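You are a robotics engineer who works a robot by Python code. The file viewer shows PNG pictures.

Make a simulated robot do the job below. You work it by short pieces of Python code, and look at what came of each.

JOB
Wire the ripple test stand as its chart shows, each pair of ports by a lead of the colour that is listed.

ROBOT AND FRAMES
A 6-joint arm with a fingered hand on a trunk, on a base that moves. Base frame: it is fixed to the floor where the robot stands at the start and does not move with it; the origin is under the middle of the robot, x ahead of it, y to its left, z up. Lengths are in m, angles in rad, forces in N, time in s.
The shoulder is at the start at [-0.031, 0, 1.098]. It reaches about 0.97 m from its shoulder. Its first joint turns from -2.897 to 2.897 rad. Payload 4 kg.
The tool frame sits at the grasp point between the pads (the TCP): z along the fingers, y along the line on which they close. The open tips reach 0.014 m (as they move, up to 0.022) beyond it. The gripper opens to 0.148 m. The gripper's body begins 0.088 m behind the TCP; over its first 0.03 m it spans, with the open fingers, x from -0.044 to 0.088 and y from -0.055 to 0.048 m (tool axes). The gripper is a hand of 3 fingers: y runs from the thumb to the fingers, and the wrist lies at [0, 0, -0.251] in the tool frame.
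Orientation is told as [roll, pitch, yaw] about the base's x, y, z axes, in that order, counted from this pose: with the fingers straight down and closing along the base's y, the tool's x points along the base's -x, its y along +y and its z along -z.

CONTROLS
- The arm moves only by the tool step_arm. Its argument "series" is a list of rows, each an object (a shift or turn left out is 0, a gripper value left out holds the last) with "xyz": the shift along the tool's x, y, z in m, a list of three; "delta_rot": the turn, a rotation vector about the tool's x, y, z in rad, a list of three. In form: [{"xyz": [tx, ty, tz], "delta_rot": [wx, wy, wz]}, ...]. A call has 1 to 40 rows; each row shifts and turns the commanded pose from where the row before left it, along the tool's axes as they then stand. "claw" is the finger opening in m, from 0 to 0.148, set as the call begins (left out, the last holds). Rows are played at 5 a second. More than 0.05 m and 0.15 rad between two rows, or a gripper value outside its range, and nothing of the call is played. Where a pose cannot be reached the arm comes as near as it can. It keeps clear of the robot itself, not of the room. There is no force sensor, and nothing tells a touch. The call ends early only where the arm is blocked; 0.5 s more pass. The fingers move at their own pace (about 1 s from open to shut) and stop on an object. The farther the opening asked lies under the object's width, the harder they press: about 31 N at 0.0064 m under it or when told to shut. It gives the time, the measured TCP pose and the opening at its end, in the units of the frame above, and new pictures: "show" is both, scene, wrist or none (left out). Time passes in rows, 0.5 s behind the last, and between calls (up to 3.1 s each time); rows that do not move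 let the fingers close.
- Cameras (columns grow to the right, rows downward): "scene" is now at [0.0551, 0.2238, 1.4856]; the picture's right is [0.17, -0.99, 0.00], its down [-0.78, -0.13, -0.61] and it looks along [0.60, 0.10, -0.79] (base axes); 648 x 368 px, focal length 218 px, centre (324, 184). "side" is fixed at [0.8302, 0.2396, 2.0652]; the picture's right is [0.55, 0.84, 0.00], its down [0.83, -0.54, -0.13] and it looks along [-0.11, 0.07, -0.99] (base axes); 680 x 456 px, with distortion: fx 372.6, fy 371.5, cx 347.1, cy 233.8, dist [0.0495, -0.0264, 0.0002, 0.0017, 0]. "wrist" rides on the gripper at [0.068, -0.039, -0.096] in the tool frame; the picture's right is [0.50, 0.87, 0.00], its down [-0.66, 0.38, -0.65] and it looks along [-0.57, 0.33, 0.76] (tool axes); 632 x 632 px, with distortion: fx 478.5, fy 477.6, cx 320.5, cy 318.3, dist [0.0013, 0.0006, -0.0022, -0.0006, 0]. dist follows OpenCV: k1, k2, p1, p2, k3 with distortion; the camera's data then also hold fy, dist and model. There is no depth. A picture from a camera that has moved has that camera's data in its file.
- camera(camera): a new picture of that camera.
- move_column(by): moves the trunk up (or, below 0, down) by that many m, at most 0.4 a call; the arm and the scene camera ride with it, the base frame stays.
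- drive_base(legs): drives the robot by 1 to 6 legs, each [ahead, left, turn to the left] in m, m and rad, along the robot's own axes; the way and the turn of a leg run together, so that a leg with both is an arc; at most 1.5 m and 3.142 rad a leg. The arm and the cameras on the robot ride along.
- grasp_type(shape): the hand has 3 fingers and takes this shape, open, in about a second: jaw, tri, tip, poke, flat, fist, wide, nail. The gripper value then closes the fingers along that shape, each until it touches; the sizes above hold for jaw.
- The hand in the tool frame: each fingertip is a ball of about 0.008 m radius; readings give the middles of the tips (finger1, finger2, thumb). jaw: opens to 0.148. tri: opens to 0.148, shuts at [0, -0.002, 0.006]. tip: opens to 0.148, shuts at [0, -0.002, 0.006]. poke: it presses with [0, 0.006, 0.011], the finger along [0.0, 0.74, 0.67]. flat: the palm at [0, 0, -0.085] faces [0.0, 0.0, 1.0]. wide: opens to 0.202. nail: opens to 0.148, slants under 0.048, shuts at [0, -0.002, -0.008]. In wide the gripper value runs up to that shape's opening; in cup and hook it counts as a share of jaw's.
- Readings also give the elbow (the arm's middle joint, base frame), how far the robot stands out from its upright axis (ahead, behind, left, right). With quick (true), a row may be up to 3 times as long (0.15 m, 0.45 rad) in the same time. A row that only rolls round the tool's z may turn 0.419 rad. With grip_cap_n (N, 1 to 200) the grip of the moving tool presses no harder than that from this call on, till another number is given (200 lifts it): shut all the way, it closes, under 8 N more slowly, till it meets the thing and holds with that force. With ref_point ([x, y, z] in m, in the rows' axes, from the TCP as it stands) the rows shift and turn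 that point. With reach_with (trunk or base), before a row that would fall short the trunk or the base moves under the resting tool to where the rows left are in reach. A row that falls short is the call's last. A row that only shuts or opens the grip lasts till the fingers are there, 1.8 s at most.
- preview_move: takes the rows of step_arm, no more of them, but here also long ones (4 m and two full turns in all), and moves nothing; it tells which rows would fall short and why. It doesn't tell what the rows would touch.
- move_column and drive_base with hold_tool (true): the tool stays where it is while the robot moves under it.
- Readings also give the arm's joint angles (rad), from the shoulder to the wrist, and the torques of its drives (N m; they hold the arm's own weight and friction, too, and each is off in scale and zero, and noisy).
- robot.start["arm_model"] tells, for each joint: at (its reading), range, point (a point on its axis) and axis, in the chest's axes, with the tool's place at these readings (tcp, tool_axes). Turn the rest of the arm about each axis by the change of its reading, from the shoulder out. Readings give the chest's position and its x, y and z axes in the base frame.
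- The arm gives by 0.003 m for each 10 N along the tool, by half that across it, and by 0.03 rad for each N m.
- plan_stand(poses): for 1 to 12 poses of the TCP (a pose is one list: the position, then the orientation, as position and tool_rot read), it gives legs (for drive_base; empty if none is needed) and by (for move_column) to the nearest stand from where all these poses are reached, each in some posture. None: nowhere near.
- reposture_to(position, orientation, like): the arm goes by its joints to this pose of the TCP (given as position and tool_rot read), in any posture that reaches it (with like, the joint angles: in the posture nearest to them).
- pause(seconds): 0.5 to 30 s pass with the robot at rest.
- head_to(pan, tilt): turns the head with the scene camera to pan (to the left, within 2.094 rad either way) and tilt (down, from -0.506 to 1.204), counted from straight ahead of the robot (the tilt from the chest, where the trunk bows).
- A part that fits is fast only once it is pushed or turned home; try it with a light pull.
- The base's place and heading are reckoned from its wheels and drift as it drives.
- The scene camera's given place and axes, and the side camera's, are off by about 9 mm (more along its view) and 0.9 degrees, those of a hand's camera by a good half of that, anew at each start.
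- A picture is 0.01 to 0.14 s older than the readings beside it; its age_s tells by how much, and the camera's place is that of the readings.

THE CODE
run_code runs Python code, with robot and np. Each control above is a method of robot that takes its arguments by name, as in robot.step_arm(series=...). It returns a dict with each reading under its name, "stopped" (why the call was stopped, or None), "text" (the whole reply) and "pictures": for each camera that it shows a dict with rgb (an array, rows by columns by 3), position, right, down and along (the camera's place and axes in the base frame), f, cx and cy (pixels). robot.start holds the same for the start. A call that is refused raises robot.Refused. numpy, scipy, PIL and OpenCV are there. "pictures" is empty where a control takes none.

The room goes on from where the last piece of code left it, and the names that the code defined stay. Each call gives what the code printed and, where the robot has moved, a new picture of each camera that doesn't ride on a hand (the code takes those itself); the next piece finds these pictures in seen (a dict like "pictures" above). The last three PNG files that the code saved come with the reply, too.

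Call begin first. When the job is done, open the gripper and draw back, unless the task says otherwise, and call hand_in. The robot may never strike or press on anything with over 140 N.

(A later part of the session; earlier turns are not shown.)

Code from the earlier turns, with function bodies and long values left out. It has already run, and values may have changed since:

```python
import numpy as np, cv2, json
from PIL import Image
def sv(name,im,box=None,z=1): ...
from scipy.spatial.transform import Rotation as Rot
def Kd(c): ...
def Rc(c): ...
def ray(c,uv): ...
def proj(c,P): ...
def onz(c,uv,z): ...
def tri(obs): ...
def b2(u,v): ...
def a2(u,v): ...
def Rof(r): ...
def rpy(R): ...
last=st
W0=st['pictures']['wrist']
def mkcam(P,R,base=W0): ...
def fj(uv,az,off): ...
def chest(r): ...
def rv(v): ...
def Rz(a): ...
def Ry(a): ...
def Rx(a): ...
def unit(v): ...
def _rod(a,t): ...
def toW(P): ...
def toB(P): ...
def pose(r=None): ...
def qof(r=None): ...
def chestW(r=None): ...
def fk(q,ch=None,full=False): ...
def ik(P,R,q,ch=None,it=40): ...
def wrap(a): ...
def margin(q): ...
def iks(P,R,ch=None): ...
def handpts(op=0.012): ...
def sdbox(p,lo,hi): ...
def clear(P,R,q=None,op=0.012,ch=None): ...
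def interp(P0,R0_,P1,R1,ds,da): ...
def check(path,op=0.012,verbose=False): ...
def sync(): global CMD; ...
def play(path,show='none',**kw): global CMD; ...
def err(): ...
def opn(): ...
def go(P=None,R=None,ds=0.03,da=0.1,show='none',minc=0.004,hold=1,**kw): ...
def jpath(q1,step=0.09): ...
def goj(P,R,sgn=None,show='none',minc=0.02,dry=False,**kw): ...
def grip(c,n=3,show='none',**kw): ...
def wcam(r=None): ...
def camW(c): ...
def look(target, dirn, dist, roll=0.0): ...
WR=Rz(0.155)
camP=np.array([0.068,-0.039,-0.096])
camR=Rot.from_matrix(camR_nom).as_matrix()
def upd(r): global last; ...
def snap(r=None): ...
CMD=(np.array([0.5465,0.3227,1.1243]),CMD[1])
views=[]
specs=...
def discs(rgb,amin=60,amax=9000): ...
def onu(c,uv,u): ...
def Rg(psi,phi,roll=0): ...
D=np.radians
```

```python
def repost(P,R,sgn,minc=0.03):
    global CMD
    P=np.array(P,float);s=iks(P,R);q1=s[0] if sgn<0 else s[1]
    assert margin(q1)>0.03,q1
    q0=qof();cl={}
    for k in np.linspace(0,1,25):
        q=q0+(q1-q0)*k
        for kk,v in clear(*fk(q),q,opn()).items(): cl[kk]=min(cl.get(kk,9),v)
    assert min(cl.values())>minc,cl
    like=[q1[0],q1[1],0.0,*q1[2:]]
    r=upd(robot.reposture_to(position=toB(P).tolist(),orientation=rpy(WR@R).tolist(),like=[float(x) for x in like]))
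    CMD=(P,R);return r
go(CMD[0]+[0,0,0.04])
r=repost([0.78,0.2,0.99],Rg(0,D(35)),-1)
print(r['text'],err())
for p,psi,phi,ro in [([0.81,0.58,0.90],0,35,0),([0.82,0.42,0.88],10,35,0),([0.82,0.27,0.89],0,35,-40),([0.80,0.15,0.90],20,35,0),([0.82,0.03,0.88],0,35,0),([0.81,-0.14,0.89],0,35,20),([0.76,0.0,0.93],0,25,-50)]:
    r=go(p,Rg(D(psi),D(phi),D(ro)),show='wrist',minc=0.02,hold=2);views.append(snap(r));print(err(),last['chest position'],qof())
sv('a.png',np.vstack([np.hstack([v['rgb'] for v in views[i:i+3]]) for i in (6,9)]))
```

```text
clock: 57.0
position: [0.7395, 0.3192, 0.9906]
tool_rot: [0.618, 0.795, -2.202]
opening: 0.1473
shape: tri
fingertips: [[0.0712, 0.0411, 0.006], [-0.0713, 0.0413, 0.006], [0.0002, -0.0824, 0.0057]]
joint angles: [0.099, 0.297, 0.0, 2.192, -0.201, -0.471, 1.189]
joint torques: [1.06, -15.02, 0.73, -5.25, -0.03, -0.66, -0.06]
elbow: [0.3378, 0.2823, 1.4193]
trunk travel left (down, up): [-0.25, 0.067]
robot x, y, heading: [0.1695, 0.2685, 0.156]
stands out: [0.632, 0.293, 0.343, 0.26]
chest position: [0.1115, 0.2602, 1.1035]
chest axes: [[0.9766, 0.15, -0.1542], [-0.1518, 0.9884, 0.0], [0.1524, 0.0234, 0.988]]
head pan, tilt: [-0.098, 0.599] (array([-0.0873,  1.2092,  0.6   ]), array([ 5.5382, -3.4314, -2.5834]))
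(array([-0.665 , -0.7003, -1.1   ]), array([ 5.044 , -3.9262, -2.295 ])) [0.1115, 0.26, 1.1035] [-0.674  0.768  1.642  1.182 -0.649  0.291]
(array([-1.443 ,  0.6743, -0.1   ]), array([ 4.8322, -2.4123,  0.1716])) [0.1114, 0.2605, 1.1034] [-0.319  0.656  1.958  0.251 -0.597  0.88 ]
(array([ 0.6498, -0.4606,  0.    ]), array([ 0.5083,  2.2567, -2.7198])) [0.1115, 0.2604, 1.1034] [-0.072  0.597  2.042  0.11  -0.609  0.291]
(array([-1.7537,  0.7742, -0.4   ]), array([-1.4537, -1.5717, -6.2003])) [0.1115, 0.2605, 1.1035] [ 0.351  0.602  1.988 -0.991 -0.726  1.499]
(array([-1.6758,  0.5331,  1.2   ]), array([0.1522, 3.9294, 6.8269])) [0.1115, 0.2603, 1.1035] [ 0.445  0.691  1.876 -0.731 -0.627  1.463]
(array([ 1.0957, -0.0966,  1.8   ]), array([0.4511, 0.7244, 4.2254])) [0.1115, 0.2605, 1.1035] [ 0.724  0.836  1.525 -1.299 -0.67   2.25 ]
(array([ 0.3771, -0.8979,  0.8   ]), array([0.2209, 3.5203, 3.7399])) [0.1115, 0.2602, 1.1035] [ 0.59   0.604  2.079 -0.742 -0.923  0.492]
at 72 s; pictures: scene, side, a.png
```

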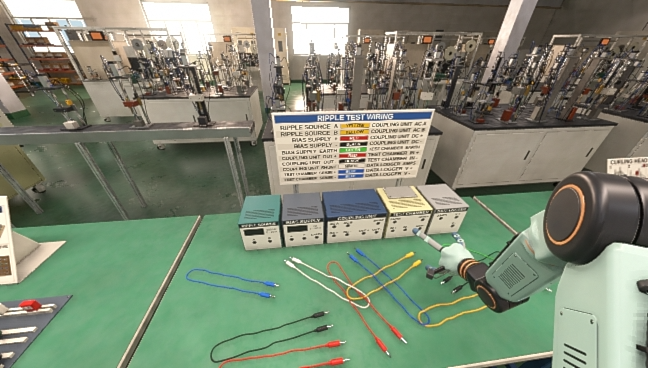

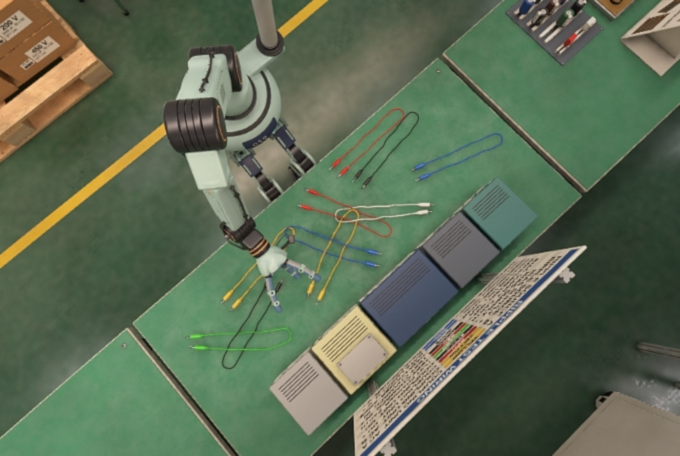

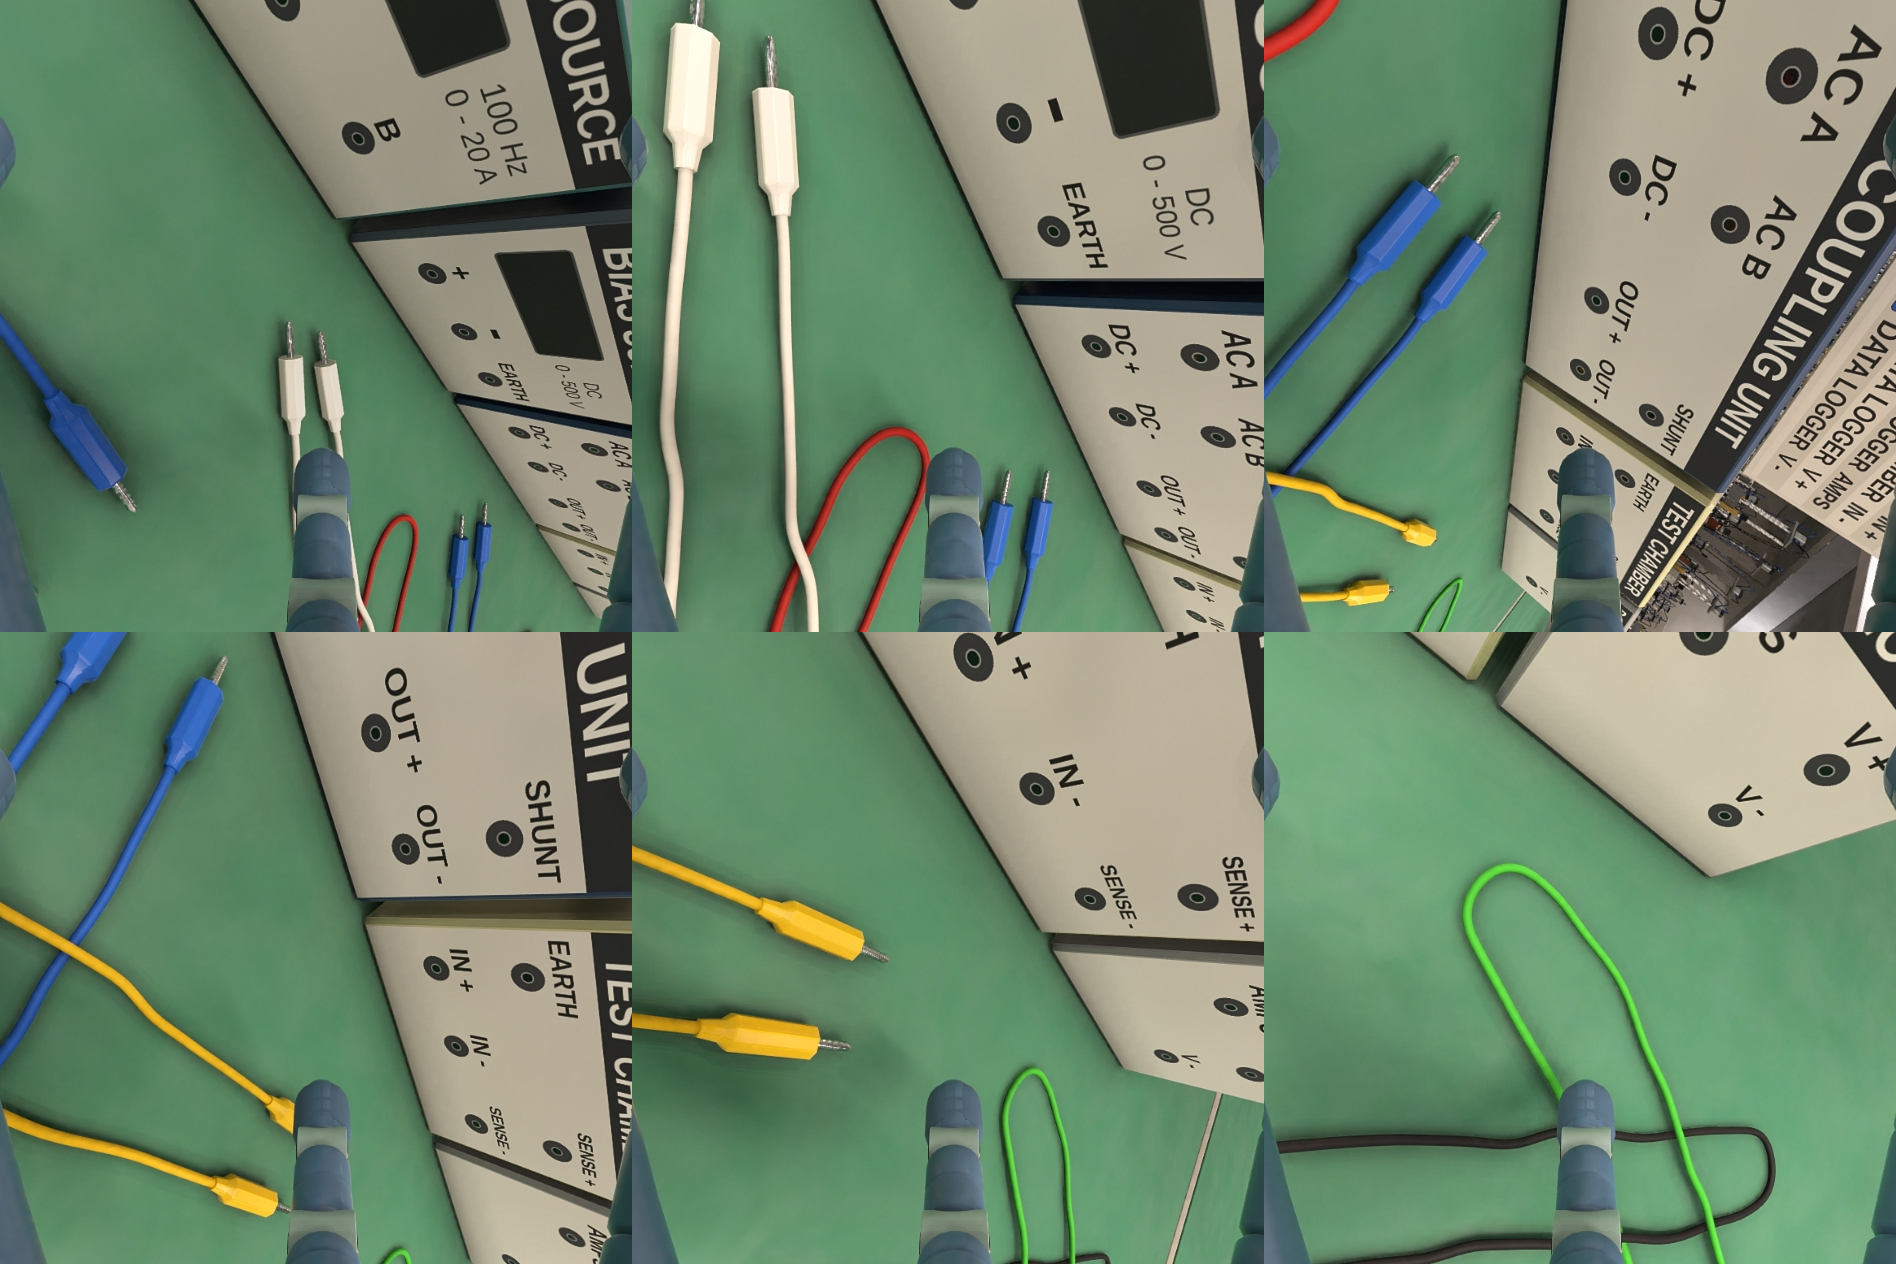

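```python
from scipy.optimize import least_squares
J={'A':(0.630,0.847),'B':(0.573,0.847),'B+':(0.487,0.848),'B-':(0.436,0.848),'BE':(0.386,0.848),'DC+':(0.318,0.848),'DC-':(0.263,0.848),'OUT+':(0.194,0.848),'OUT-':(0.139,0.848),'IN+':(0.07,0.849),'IN-':(0.015,0.849),'S-':(-0.051,0.85),'V-':(-0.199,0.851),
'ACA':(0.318,0.898),'ACB':(0.263,0.898),'SH':(0.139,0.898),'CE':(0.07,0.899),'S+':(-0.051,0.9),'AMPS':(-0.13,0.901),'V+':(-0.199,0.901)}
J={k:np.array([0.92,*v]) for k,v in J.items()};JN=list(J)
def match(v,tol=0.012):
    if 'd' not in v: v['d']=discs(v['rgb'])
    o={}
    for k in JN:
        q=(J[k]-v['position'])@Rc(v)
        if q[2]<0.05 or q[2]>0.45: continue
        uv=proj(v,J[k])[0];ex=0.017*478/q[2]
        c=[(np.hypot(d[0]-uv[0],d[1]-uv[1]),d) for d in v['d'] if 0.75*ex<d[2]<1.4*ex]
        if c:
            e,d=min(c,key=lambda x:x[0])
            if e<tol*478/q[2]: o[k]=d
    return o
for v in views:
    v['m']=match(v,0.016)
    P,R=v['cmd']
    gp=v['given'][0]-v['given'][1]@camR.T@camP
    print(list(v['m']),'\n   ',((v['pose'][0]-P)*1e3).round(1),((v['fk'][0]-P)*1e3).round(1),((gp-P)*1e3).round(1),'rot',*[(Rot.from_matrix(X@R.T).as_rotvec()*1e3).round(1) for X in (v['pose'][1],v['fk'][1],v['given'][1]@camR.T)])
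```

```text
['A', 'B', 'B+', 'B-', 'BE'] 
    [-2.4  3.3 -0.5] [-2.5  2.8 -0.4] [-1.7  2.8 -0.4] rot [ 2.9  0.5 -1. ] [ 1.8  2.9 -2.7] [ 1.8  2.4 -4. ]
['B', 'B+', 'B-', 'BE', 'DC+', 'DC-', 'ACA', 'ACB'] 
    [-0.2  1.5 -0.7] [-0.7  2.5 -0.1] [ 1.3  1.1 -0.8] rot [-1.7 -0.6 -1.4] [-0.4  0.6 -1.5] [-1.4 -0.8 -3.3]
['BE', 'DC+', 'DC-', 'OUT+', 'OUT-', 'IN+', 'IN-', 'ACA', 'ACB', 'SH', 'CE'] 
    [-1.2 -1.2 -0.6] [-2.1 -1.4  0.2] [-1.7 -2.1  0.3] rot [-1.7 -0.6 -1.4] [-1.7  0.4 -0.7] [-2.6  0.6 -2.4]
['OUT-', 'IN+', 'IN-', 'S-', 'V-', 'SH', 'CE', 'S+', 'AMPS'] 
    [ 0.7 -2.2 -1.3] [-0.  -0.8 -1.5] [ 0.9 -2.  -0.8] rot [ 0.4  2.8 -0.4] [-0.2  2.6 -0.5] [-0.2  2.2 -2.8]
['IN-', 'S-', 'V-', 'S+', 'AMPS', 'V+'] 
    [-1.  -1.2 -2.6] [-0.5  0.1 -0.8] [-0.4 -1.3 -0.9] rot [ 5.   1.1 -5. ] [ 7.   0.2 -3.5] [ 5.8  0.2 -7. ]
['OUT+', 'OUT-', 'IN+', 'IN-', 'S-', 'SH', 'CE', 'S+', 'AMPS'] 
    [ 0.1 -0.  -1.9] [ 0.  -0.9  0.1] [ 0.5 -1.5 -0.2] rot [-2.  -4.6 -0.7] [-2.8 -4.5 -2.3] [-4.  -3.2 -3.9]
['B', 'B+', 'B-', 'BE'] 
    [-0.7 -0.7 -1.1] [ 0.  -0.5  0.6] [ 0.8 -0.8  0.2] rot [ 5.  -3.9 -2.3] [ 3.  -1.  -2.5] [ 4.2 -0.7 -3.6]
['B-', 'BE', 'DC+', 'DC-', 'OUT+', 'ACA', 'ACB'] 
    [-1.4  0.7 -0.1] [-1.4  0.8  1.5] [-0.7  1.4  0.2] rot [ 4.8 -2.4  0.2] [ 2.7 -2.  -0.4] [ 4.3  1.2 -1.7]
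['DC-', 'OUT+', 'OUT-', 'IN+', 'S-', 'ACA', 'ACB', 'SH', 'CE'] 
    [ 0.6 -0.5  0. ] [ 0.7  0.5 -0.1] [ 1.4  0.9 -0.1] rot [ 0.5  2.3 -2.7] [ 1.1  4.8 -1.3] [ 2.9  3.7 -3.9]
['OUT+', 'OUT-', 'IN+', 'IN-', 'S-', 'SH', 'CE', 'S+', 'AMPS'] 
    [-1.8  0.8 -0.4] [-1.   1.6  1.9] [-0.1  1.9 -0.2] rot [-1.5 -1.6 -6.2] [-0.5 -2.1 -2.1] [ 0.5  1.9 -4.9]
['IN-', 'S-', 'V-', 'S+', 'AMPS'] 
    [-1.7  0.5  1.2] [-1.3 -0.2  1.9] [-1.1 -0.3  0.3] rot [0.2 3.9 6.8] [0.5 2.  4.9] [2.4 4.7 4.9]
['V-', 'V+'] 
    [ 1.1 -0.1  1.8] [-0.3 -0.4  3.2] [ 0.6 -0.1  2.9] rot [0.5 0.7 4.2] [-0.6 -1.   3.2] [1.9 1.3 2.5]
['IN-', 'S-', 'V-', 'S+', 'AMPS', 'V+'] 
    [ 0.4 -0.9  0.8] [-0.8 -0.   0.7] [ 0.3 -0.9  0. ] rot [0.2 3.5 3.7] [1.5 3.1 3.4] [1.1 2.5 1.3]
at 72 s; pictures: none, as the robot has not moved
```

```python
camP_g=np.mean([v['pose'][1].T@(v['given'][0]-v['pose'][0]) for v in views],0)
camR_g=Rot.from_matrix([v['pose'][1].T@v['given'][1] for v in views]).mean().as_matrix()
print(camP_g,camR_g.T)
def avgpose(v):
    Rg_=v['given'][1]@camR_g.T
    R=Rot.from_matrix([v['pose'][1],v['fk'][1],Rg_]).mean().as_matrix()
    P=np.mean([v['pose'][0],v['fk'][0],v['given'][0]-R@camP_g],0)
    return P,R
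K_,d_=Kd(W0)
def projP(C,Rcw,X):
    Q=(np.atleast_2d(X)-C)@Rcw
    x=Q[:,0]/Q[:,2];y=Q[:,1]/Q[:,2];r2=x*x+y*y;k1,k2,p1,p2,_=d_
    f=1+k1*r2+k2*r2*r2
    return np.c_[K_[0,0]*(x*f+2*p1*x*y+p2*(r2+2*x*x))+K_[0,2],K_[1,1]*(y*f+p1*(r2+2*y*y)+2*p2*x*y)+K_[1,2]]
def BA(views):
    n=len(views);base=[avgpose(v) for v in views]
    def f(x):
        cP=camP_g+x[:3];cR=camR_g@rv(x[3:6]);X=x[6:66].reshape(20,3);res=[x[:3]/0.005,x[3:6]/0.01]
        for i,v in enumerate(views):
            d=x[66+6*i:72+6*i];P=base[i][0]+d[:3];R=rv(d[3:])@base[i][1]
            ks=list(v['m']);uv=projP(P+R@cP,R@cR,X[[JN.index(k) for k in ks]])
            res+=[((uv-np.array([v['m'][k][:2] for k in ks]))/0.2).ravel(),d[:3]/0.0005,d[3:]/0.001]
        return np.concatenate(res)
    x0=np.r_[np.zeros(6),np.array([J[k] for k in JN]).ravel(),np.zeros(6*n)]
    s=least_squares(f,x0,loss='soft_l1',x_scale=0.001)
    return s
s=BA(views);x=s.x
print(np.sqrt(np.mean(s.fun**2)),x[:6]*1e3,np.sqrt(np.diag(np.linalg.inv(s.jac.T@s.jac)))[:6]*1e3)
for k,p in zip(JN,x[6:66].reshape(20,3)): print(k,p)
print((x[66:].reshape(-1,6)*1e3).round(1))
```

```text
[ 0.0681 -0.0387 -0.096 ] [[ 0.5     0.866   0.0002]
 [-0.6552  0.3783 -0.6539]
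 [-0.5664  0.3268  0.7566]]
0.2791654051281296 [-0.1685  0.1396  4.6247 -1.6146 -2.5803  5.6493] [0.4351 0.2671 0.9306 0.9918 0.7712 0.9117]
A [0.8588 0.603  0.8765]
B [0.916  0.5716 0.845 ]
B+ [0.9168 0.4867 0.8449]
B- [0.9174 0.4365 0.8449]
BE [0.9179 0.3866 0.8449]
DC+ [0.9187 0.3166 0.8448]
DC- [0.9192 0.2616 0.8447]
OUT+ [0.92   0.1914 0.8446]
OUT- [0.9205 0.1363 0.8446]
IN+ [0.9212 0.0664 0.8446]
IN- [0.9218 0.0112 0.8446]
S- [ 0.9224 -0.054   0.8445]
V- [ 0.924  -0.2043  0.8444]
ACA [0.9186 0.3167 0.8949]
ACB [0.9192 0.2616 0.8949]
SH [0.9205 0.1363 0.8948]
CE [0.9212 0.0663 0.8948]
S+ [ 0.9224 -0.054   0.8948]
AMPS [ 0.9231 -0.1339  0.8948]
V+ [ 0.924  -0.2043  0.8947]
[[-0.2 -0.2 -0.6  0.3  0.3 -0.4]
 [-0.3  0.1 -0.1 -0.2  0.2  0. ]
 [-0.1  0.1 -0.4  0.8  0.2 -0.1]
 [ 0.3 -0.2  0.2 -0.6 -0.2 -0.2]
 [ 0.4 -0.2  0.4  0.  -0.3 -0.1]
 [-0.   0.4  0.  -0.2 -0.   0.2]
 [ 0.4  0.1  0.5 -0.3 -0.2  0.3]
 [-0.1 -0.2  0.4 -0.7 -0.1 -0. ]
 [ 0.3 -0.1 -0.   0.1 -0.1 -0.1]
 [-0.1  0.2 -0.1  0.4  0.2  0.5]
 [ 0.1  0.4 -0.4 -0.4  0.1  0.2]
 [-0.3  0.1 -0.4  0.1  0.2 -0. ]
 [-0.3 -0.4  0.3  0.4 -0.2 -0.4]]
at 72 s; pictures: none, as the robot has not moved
```

```python
camP=camP_g+x[:3];camR=camR_g@rv(x[3:6]);CT=mkcam(camP,camR)
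X=x[6:66].reshape(20,3).copy()
a=np.polyfit(X[1:,1],X[1:,0],1);dpsi=-np.arctan(a[0]);print(dpsi)
M=Rz(-dpsi)
for i,v in enumerate(views):
    P,R=avgpose(v);d=x[66+6*i:72+6*i];P=M@(P+d[:3]);R=M@rv(d[3:])@R
    v.update(mkcam(P+R@camP,R@camR));v['tool']=(P,R)
X=X@M.T;WR=WR@Rz(dpsi);CMD=(M@CMD[0],M@CMD[1])
UP=float(X[1:,0].mean());print(UP,X[1:,0]-UP)
J={k:np.array([UP,p[1],p[2]]) for k,p in zip(JN,X)}
J['A']=onu(views[0],views[0]['m']['A'][:2],UP);print(J['A'],J['B'])
# disc radius
for v in views[:8]:
    k=list(v['m'])[1];Q=np.array([onu(v,p,UP) for p in v['m'][k][4]]);print(k,np.linalg.norm(Q-Q.mean(0),axis=1).mean(),(Q.mean(0)-J[k])*1e3)
def grid(im,box,z,step=10):
    I=Image.fromarray(np.asarray(im).astype(np.uint8)).crop(box);I=I.resize((int(I.width*z),int(I.height*z)),Image.BICUBIC)
    A=np.array(I).copy()
    for u in range((box[0]//step+1)*step,box[2],step):
        X_=int((u-box[0]+0.5)*z);cv2.line(A,(X_,0),(X_,6),(255,0,255),1);cv2.putText(A,str(u),(X_-12,18),0,0.35,(255,0,255),1)
    for w in range((box[1]//step+1)*step,box[3],step):
        Y_=int((w-box[1]+0.5)*z);cv2.line(A,(0,Y_),(6,Y_),(255,0,255),1);cv2.putText(A,str(w),(8,Y_+4),0,0.35,(255,0,255),1)
    return A
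sv('a.png',grid(views[10]['rgb'],(40,240,280,450),6))
sv('b.png',grid(views[3]['rgb'],(280,50,450,200),8))
sv('c.png',grid(views[7]['rgb'],(330,80,450,170),10))
```

```text
0.0103095059209404
0.9218310493262475 [-0.     -0.0001 -0.     -0.      0.      0.      0.0001  0.      0.      0.     -0.      0.     -0.      0.      0.0001  0.     -0.0001 -0.0002  0.    ]
[0.9218 0.6221 0.8449] [0.9218 0.5622 0.845 ]
B 0.008009914071244614 [ 0.      0.0447 -0.0772]
B+ 0.007998357952133026 [ 0.      0.0262 -0.0453]
DC+ 0.008097604710938193 [ 0.     -0.0255 -0.0208]
IN+ 0.008047432934126504 [ 0.     -0.0278 -0.0513]
S- 0.008036947685328966 [ 0.     -0.0243 -0.078 ]
OUT- 0.008030942205338678 [ 0.     -0.062  -0.0136]
B+ 0.00800749794381982 [ 0.     -0.1463 -0.1642]
BE 0.008025187521311782 [ 0.     -0.1128 -0.1608]
at 72 s; pictures: a.png, b.png, c.png
```

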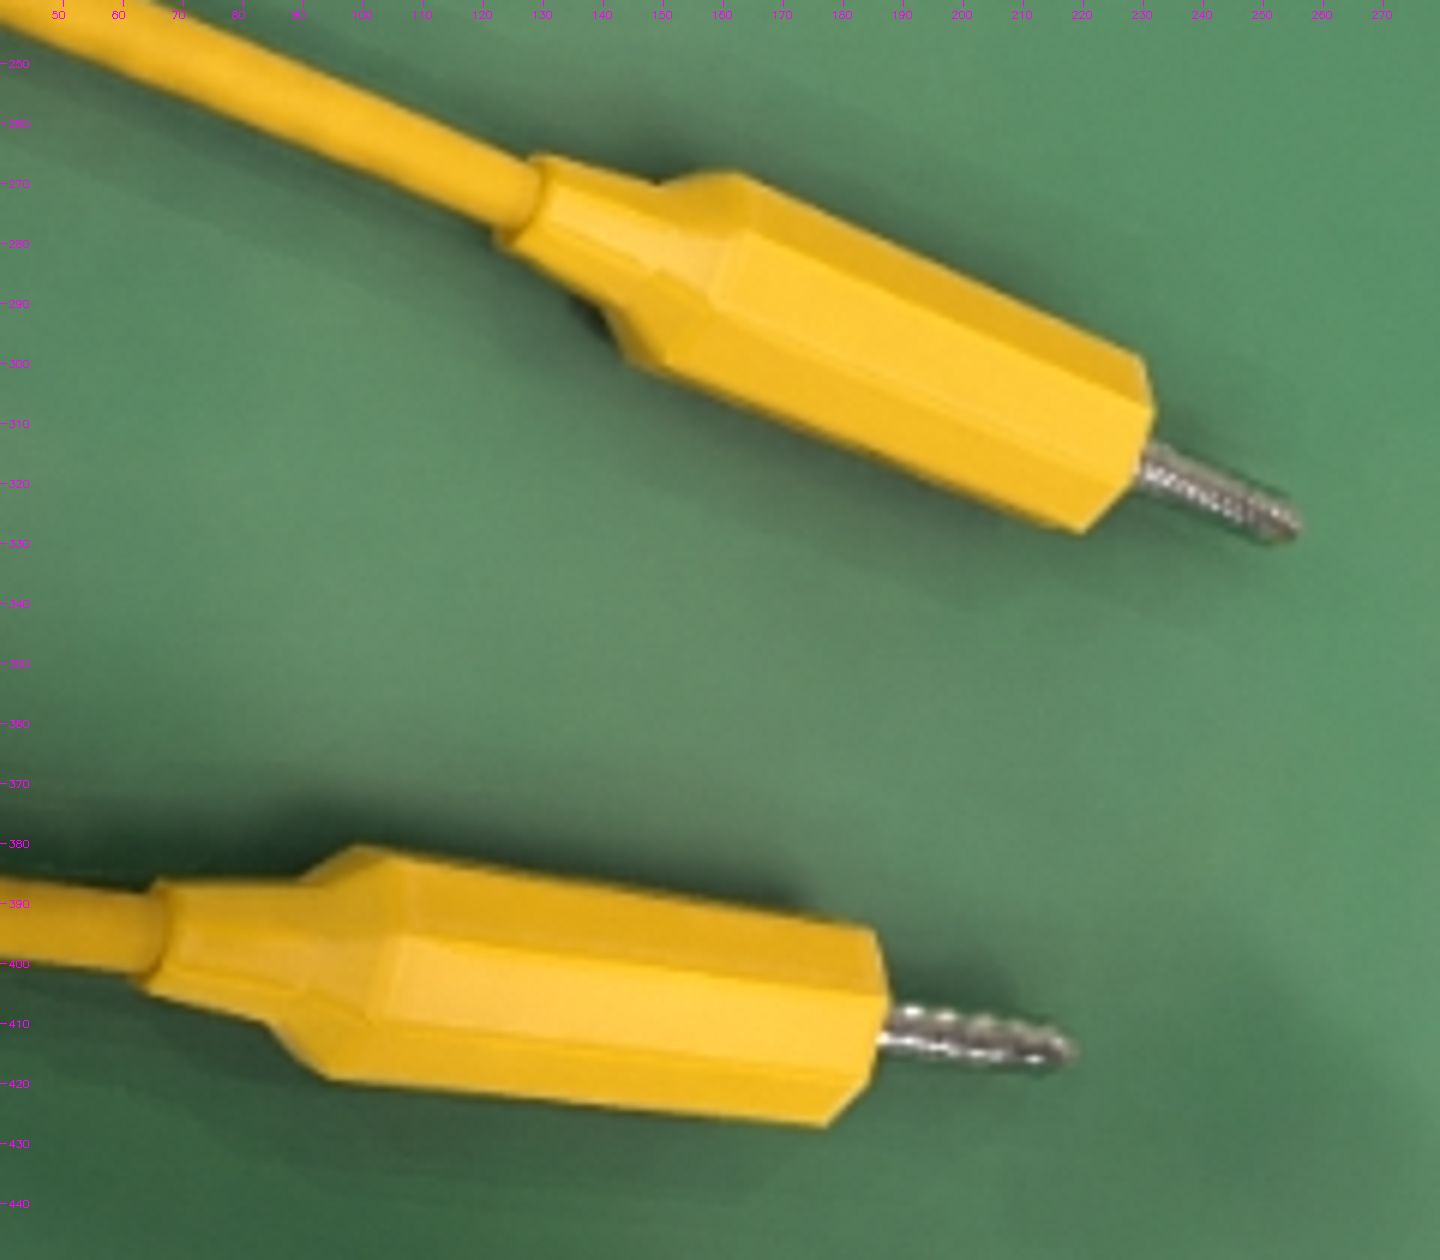

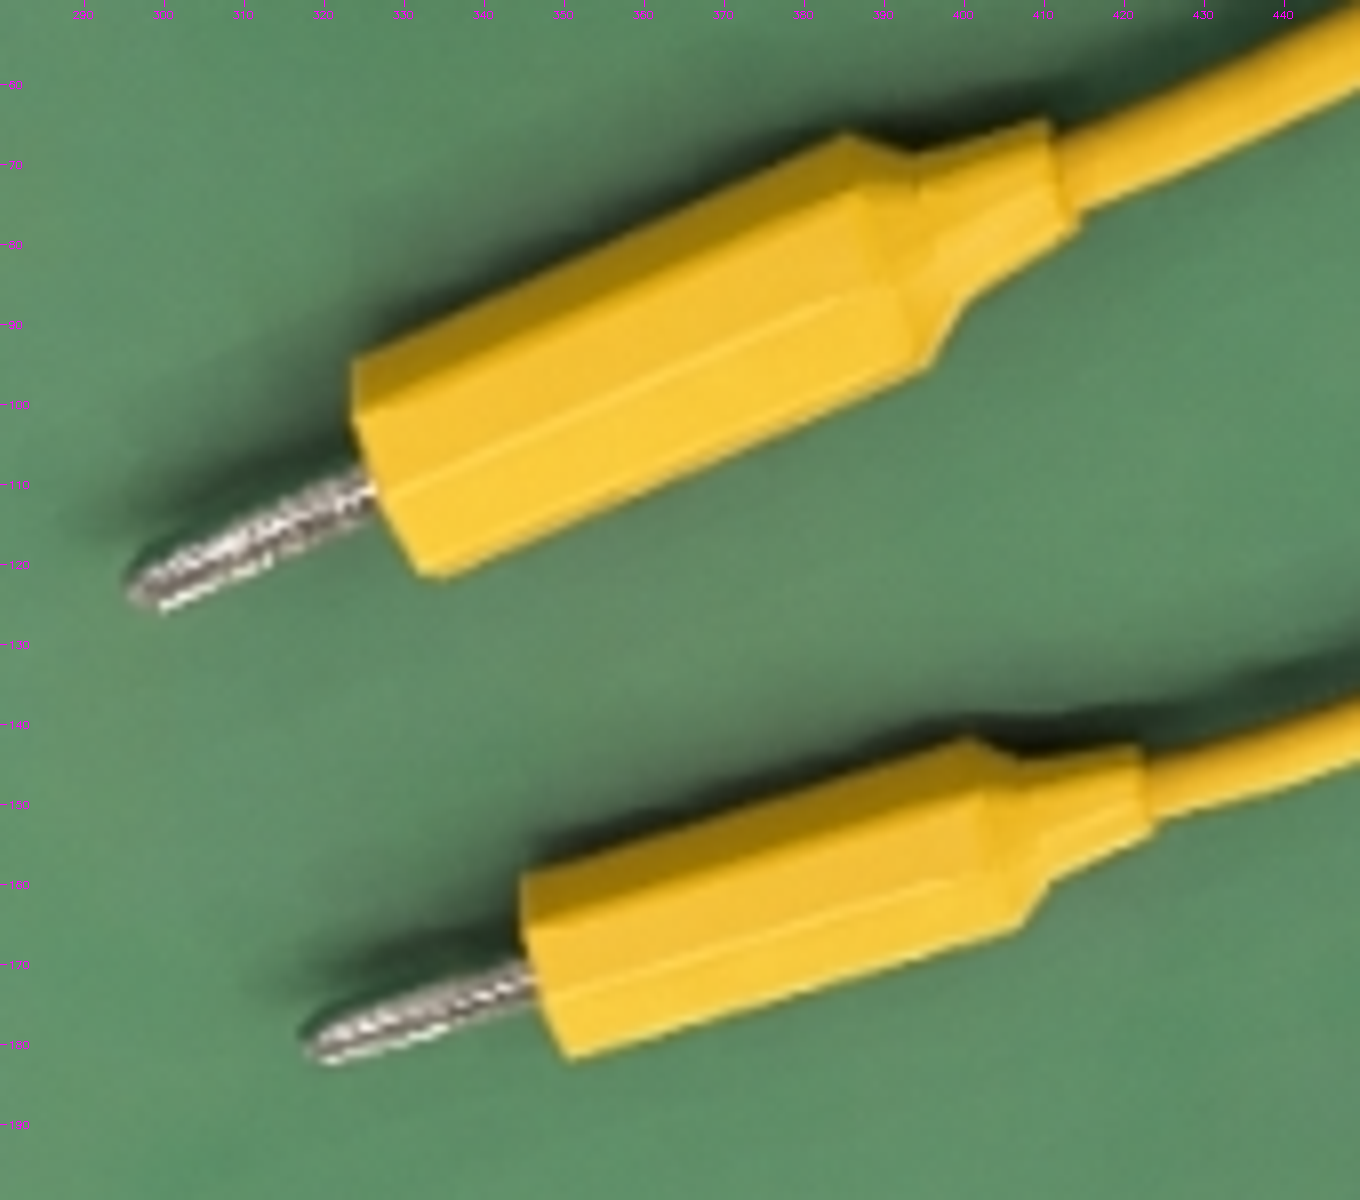

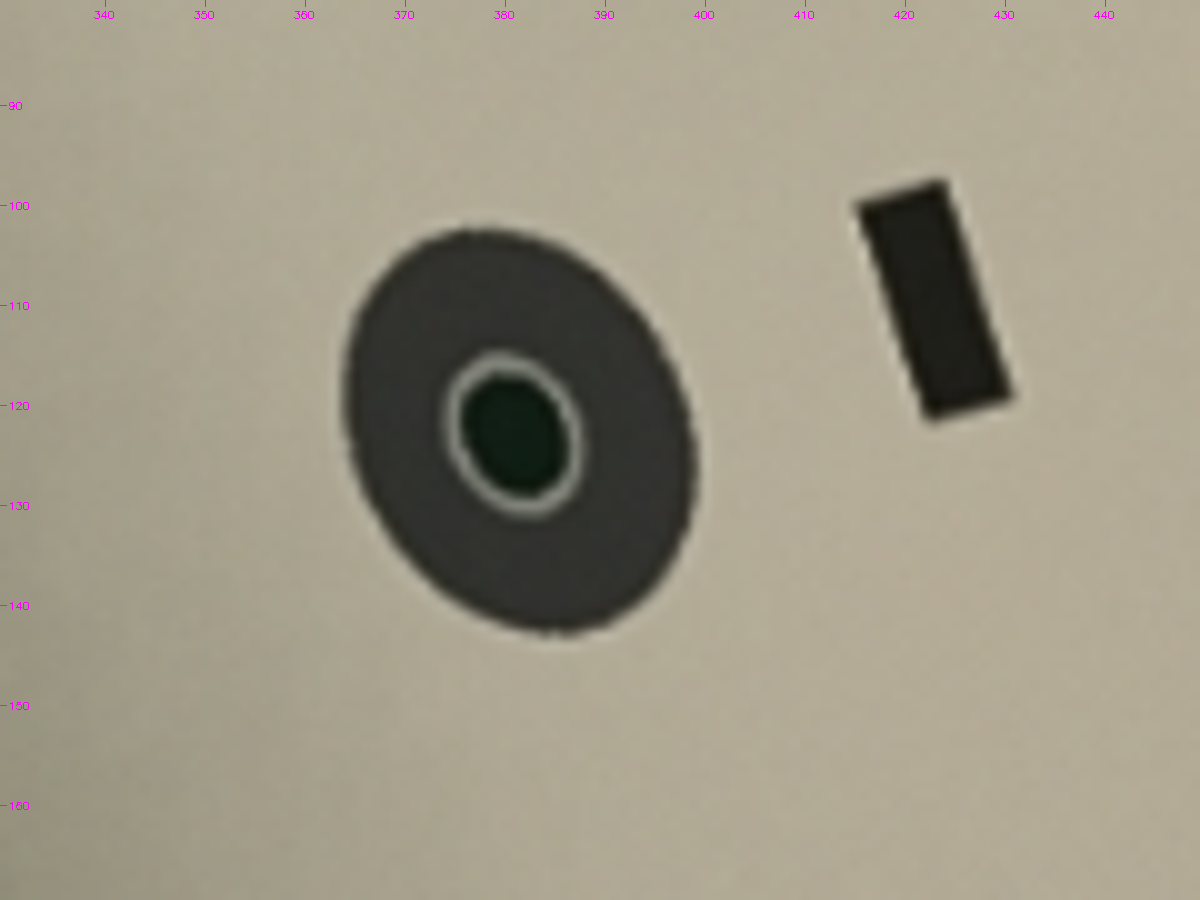

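```python
va,vb=views[10],views[3]
pts={}
for n,a,b in [('tip',(218.5,414.3),(295,123)),('c1',(177,427),(323.7,101)),('c2',(184.2,420),(326.5,111)),('c3',(187.3,405.5),(332,121)),('r1',(94,419),(387.5,73)),('r2',(102,410),(390.5,84)),('r3',(105,395),(395,95)),('end',(66,395),(411.5,71)),('tip2',(256.3,327.5),(317,180.5))]:
    pts[n],e=tri([(va,a),(vb,b)]);print(n,pts[n],np.round(e,4))
print(onu(views[3],(632-1-300,632-1-(995-632)),UP), onu(views[2],(632-1-(1500-1264),632-1-364),UP), onu(views[2],(632-1-(1500-1264),632-1-157),UP))
```

```text
tip [ 0.7992 -0.0227  0.8053] [0.0001 0.0001]
c1 [ 0.7855 -0.0088  0.808 ] [0.0002 0.0002]
c2 [ 0.7885 -0.0076  0.811 ] [0.0002 0.0002]
c3 [ 0.7932 -0.0049  0.8115] [0. 0.]
r1 [0.772  0.0186 0.8086] [0.0002 0.0002]
r2 [0.7753 0.0199 0.8116] [0.0004 0.0004]
r3 [0.7796 0.0225 0.8126] [0.0001 0.0001]
end [0.7733 0.0294 0.8055] [0.0001 0.0001]
tip2 [ 0.8363 -0.013   0.8059] [0. 0.]
[ 0.9218 -0.0052  0.8048] [0.9218 0.2403 0.8054] [0.9218 0.2295 0.9473]
at 72 s; pictures: none, as the robot has not moved
```

```python
ZT=0.7992;HB=0.152;ZA=0.8057;VB=(-0.26,0.69)
def snap(r=None):
    if r is None or 'wrist' not in r.get('pictures',{}): r=upd(robot.camera(camera='wrist'))
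    w=r['pictures']['wrist'];cw=camW(w)
    v=dict(rgb=w['rgb'],pose=pose(),cmd=CMD,tips=np.array(last['fingertips']),given=(cw['position'],Rc(cw)),fk=fk(qof()),q=qof())
    P,R=avgpose(v);v['tool']=(P,R);v.update(mkcam(P+R@camP,R@camR));return v
def fmask(v):
    # mask of the fingers in a wrist picture
    m=np.zeros((632,632),np.uint8)
    for az,t in zip(np.radians([30,150,-90]),v['tips']):
        e=np.array([np.cos(az),np.sin(az),0]);rt=np.hypot(t[0],t[1])
        if rt>0.06: ch=[t,e*(rt-0.012)+[0,0,-0.02],e*(rt-0.022)+[0,0,-0.05],e*0.04+[0,0,-0.085]]
        else: ch=[t,e*(0.02+rt*0.62)+[0,0,-0.017],e*(0.037+rt*0.5)+[0,0,-0.044],e*0.04+[0,0,-0.085]]
        for a,b in zip(ch,ch[1:]):
            for s in np.linspace(0,1,12):
                p=a+(b-a)*s;q=(p-camP)@camR
                if q[2]<0.015: continue
                uv=projP(camP,camR,p)[0]
                if np.abs(uv).max()<3000: cv2.circle(m,(int(uv[0]),int(uv[1])),int(478*0.0125/q[2]*np.linalg.norm(q)/q[2]),1,-1)
    return m
def ortho(vs,ur=(0.46,0.94),vr=(-0.5,0.97),res=0.0008,z=None,tick=0.05):
    z=z or ZT+0.004
    us=np.arange(ur[1],ur[0],-res);ws=np.arange(vr[1],vr[0],-res)
    U,V=np.meshgrid(us,ws,indexing='ij');X=np.c_[U.ravel(),V.ravel(),np.full(U.size,z)]
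    out=np.zeros((*U.shape,3),np.uint8);best=np.full(U.shape,-1.)
    for v in vs:
        Q=(X-v['position'])@Rc(v)
        uv=(projP(v['position'],Rc(v),X) if v['f']>450 else proj(v,X)).astype(np.float32).reshape(*U.shape,2)
        im=cv2.remap(v['rgb'].astype(np.uint8),uv[...,0],uv[...,1],cv2.INTER_CUBIC)
        m=1-fmask(v) if 'tips' in v else np.ones(v['rgb'].shape[:2],np.uint8)
        ok=(cv2.remap(m,uv[...,0],uv[...,1],cv2.INTER_NEAREST)>0)&(Q[:,2]>0.02).reshape(U.shape)
        sc=np.where(ok,(v['position'][2]-z)/np.linalg.norm(Q,axis=1).reshape(U.shape)**2,-2)
        k=sc>best;out[k]=im[k];best[k]=sc[k]
    for t in np.arange(np.ceil(ur[0]/tick)*tick,ur[1],tick):
        y=int((ur[1]-t)/res);cv2.line(out,(0,y),(8,y),(255,255,255),1);cv2.putText(out,'%.2f'%t,(10,y+4),0,0.4,(255,255,255),1)
    for t in np.arange(np.ceil(vr[0]/tick)*tick,vr[1],tick):
        x_=int((vr[1]-t)/res);cv2.line(out,(x_,0),(x_,8),(255,255,255),1);cv2.putText(out,'%.2f'%t,(x_-14,20),0,0.4,(255,255,255),1)
    return out
def topview(u,v,h=0.3):
    psi=np.arctan2(v-0.235,u-0.0)*0.6
    R=Rg(psi,np.radians(49),np.radians(60))
    return np.array([u,v,ZT+h])-R@camP,R
print((topview(0.7,0.2)[1]@camR)[:,2])
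for uv in [(0.68,-0.22),(0.66,0.02),(0.72,0.22),(0.68,0.42),(0.68,0.68)]:
    P,R=topview(*uv);print(P,[q.round(2) for q in iks(P,R)][:1])
```

```text
[ 0.0013  0.0027 -1.    ]
[ 0.6811 -0.2198  0.979 ] [array([ 0.87,  0.53,  1.7 , -1.86, -0.45, -2.63])]
[0.6611 0.0204 0.979 ] [array([ 0.54,  0.19,  2.27, -1.13, -0.32,  2.98])]
[0.721  0.2206 0.979 ] [array([ 0.03,  0.18,  2.25, -0.14, -0.15,  2.22])]
[0.6809 0.4207 0.979 ] [array([-0.47,  0.19,  2.26,  1.04, -0.28,  1.25])]
[0.6807 0.6809 0.979 ] [array([-0.88,  0.51,  1.74,  1.82, -0.44,  0.57])]
at 72 s; pictures: none, as the robot has not moved
```

```python
def aim(t,R,dist):
    C=R@camR;return np.array(t)-C[:,2]*dist-R@camP,R
def survey(targets,dist=0.33):
    vs=[]
    for u,v in targets:
        psi=np.arctan2(v-0.235,u-0.0)*0.9
        P,R=aim([u,v,ZT],Rg(psi,D(30),D(40)),dist)
        r=goj(P,R,sgn=-1,show='wrist');vs.append(snap(r))
    return vs
for u,v in [(0.72,-0.25),(0.66,0.0),(0.72,0.2),(0.70,0.4),(0.68,0.68)]:
    P,R=aim([u,v,ZT],Rg(np.arctan2(v-0.235,u)*0.9,D(30),D(40)),0.33);print(P,[q.round(2) for q in iks(P,R)][:1])
go(CMD[0]+[0,0,0.06])
sv1=survey([(0.72,-0.25),(0.66,0.0),(0.72,0.2),(0.70,0.4),(0.68,0.68)])
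O=ortho(sv1);sv('a.png',O)
sv('b.png',ortho(sv1,ur=(0.5,0.9),vr=(0.0,0.55),res=0.00035))
```

```text
[ 0.682  -0.173   0.9906] [array([ 0.76,  0.44,  2.07, -0.47, -0.59,  2.12])]
[0.6057 0.0665 0.9906] [array([ 0.45,  0.14,  2.68, -0.21, -0.88,  1.87])]
[0.6502 0.25   0.9906] [array([-0.1 ,  0.14,  2.64,  0.16, -0.85,  1.69])]
[0.62   0.431  0.9906] [array([-0.61,  0.19,  2.59,  0.5 , -0.87,  1.53])]
[0.5943 0.6849 0.9906] [array([-1.01,  0.43,  2.16,  0.75, -0.73,  1.26])]
Traceback (most recent call last):
  File "code22", line 14, in <module>
    sv1=survey([(0.72,-0.25),(0.66,0.0),(0.72,0.2),(0.70,0.4),(0.68,0.68)])
  File "code22", line 9, in survey
    r=goj(P,R,sgn=-1,show='wrist');vs.append(snap(r))
RuntimeError: unsafe {'ok': True, 'margin': -0.112, 'dq': 0.077, 'q': array([ 0.45,  0.14,  2.68, -0.21, -0.88,  1.87]), 'sing': 0.63, 'table': 0.1121, 'box': 0.1898, 'chart': 0.3738}
at 77 s; pictures: scene, side
```

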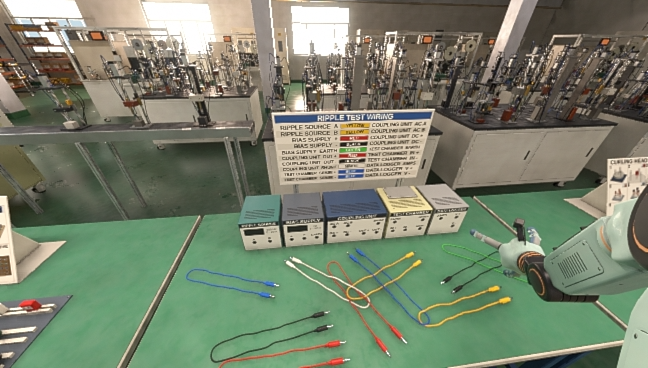

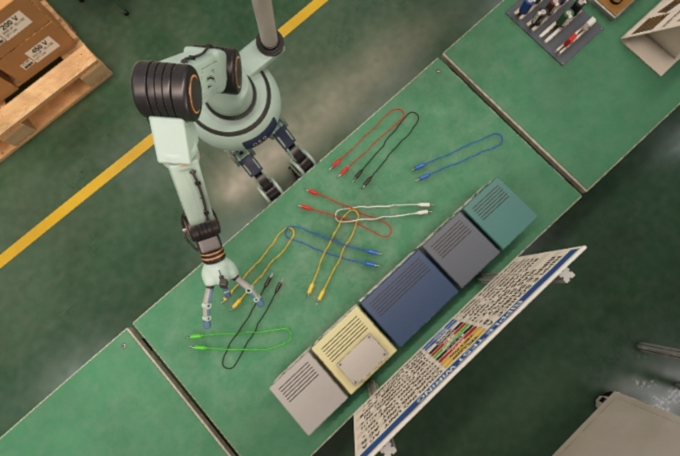

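```python
def findview(t,dist=0.33,sgn=-1,maxob=25):
    q0=qof();best=None;rng=np.random.default_rng(0);ch=chestW()
    for i in range(160):
        R=Rg(rng.uniform(-1.8,1.8),D(rng.uniform(25,70)),D(rng.uniform(10,110)))
        ob=np.degrees(np.arccos(-(R@camR)[2,2]))
        if ob>maxob: continue
        P,R=aim(t,R,dist);s=iks(P,R,ch)
        if not s: continue
        q=s[0] if sgn<0 else s[1]
        if margin(q)<0.15 or abs(q[4])<0.4 or min(clear(P,R,q,opn(),ch).values())<0.04: continue
        c=np.linalg.norm(q-q0)+ob/25
        if best is None or c<best[0]: best=(c,P,R)
    return best[1:]
def survey(targets,dist=0.33):
    vs=[]
    for u,v in targets:
        P,R=findview([u,v,ZT],dist,np.sign(qof()[4]))
        r=goj(P,R,show='wrist');vs.append(snap(r))
    return vs
sv1=[snap()]+survey([(0.66,0.0),(0.70,0.2),(0.70,0.4),(0.68,0.68)])
O=ortho(sv1);sv('a.png',O)
sv('b.png',ortho(sv1,ur=(0.5,0.9),vr=(0.0,0.55),res=0.00035))
```

```text
code21:29: RuntimeWarning: overflow encountered in cast
  uv=(projP(v['position'],Rc(v),X) if v['f']>450 else proj(v,X)).astype(np.float32).reshape(*U.shape,2)
at 86 s; pictures: scene, side, a.png, b.png
```

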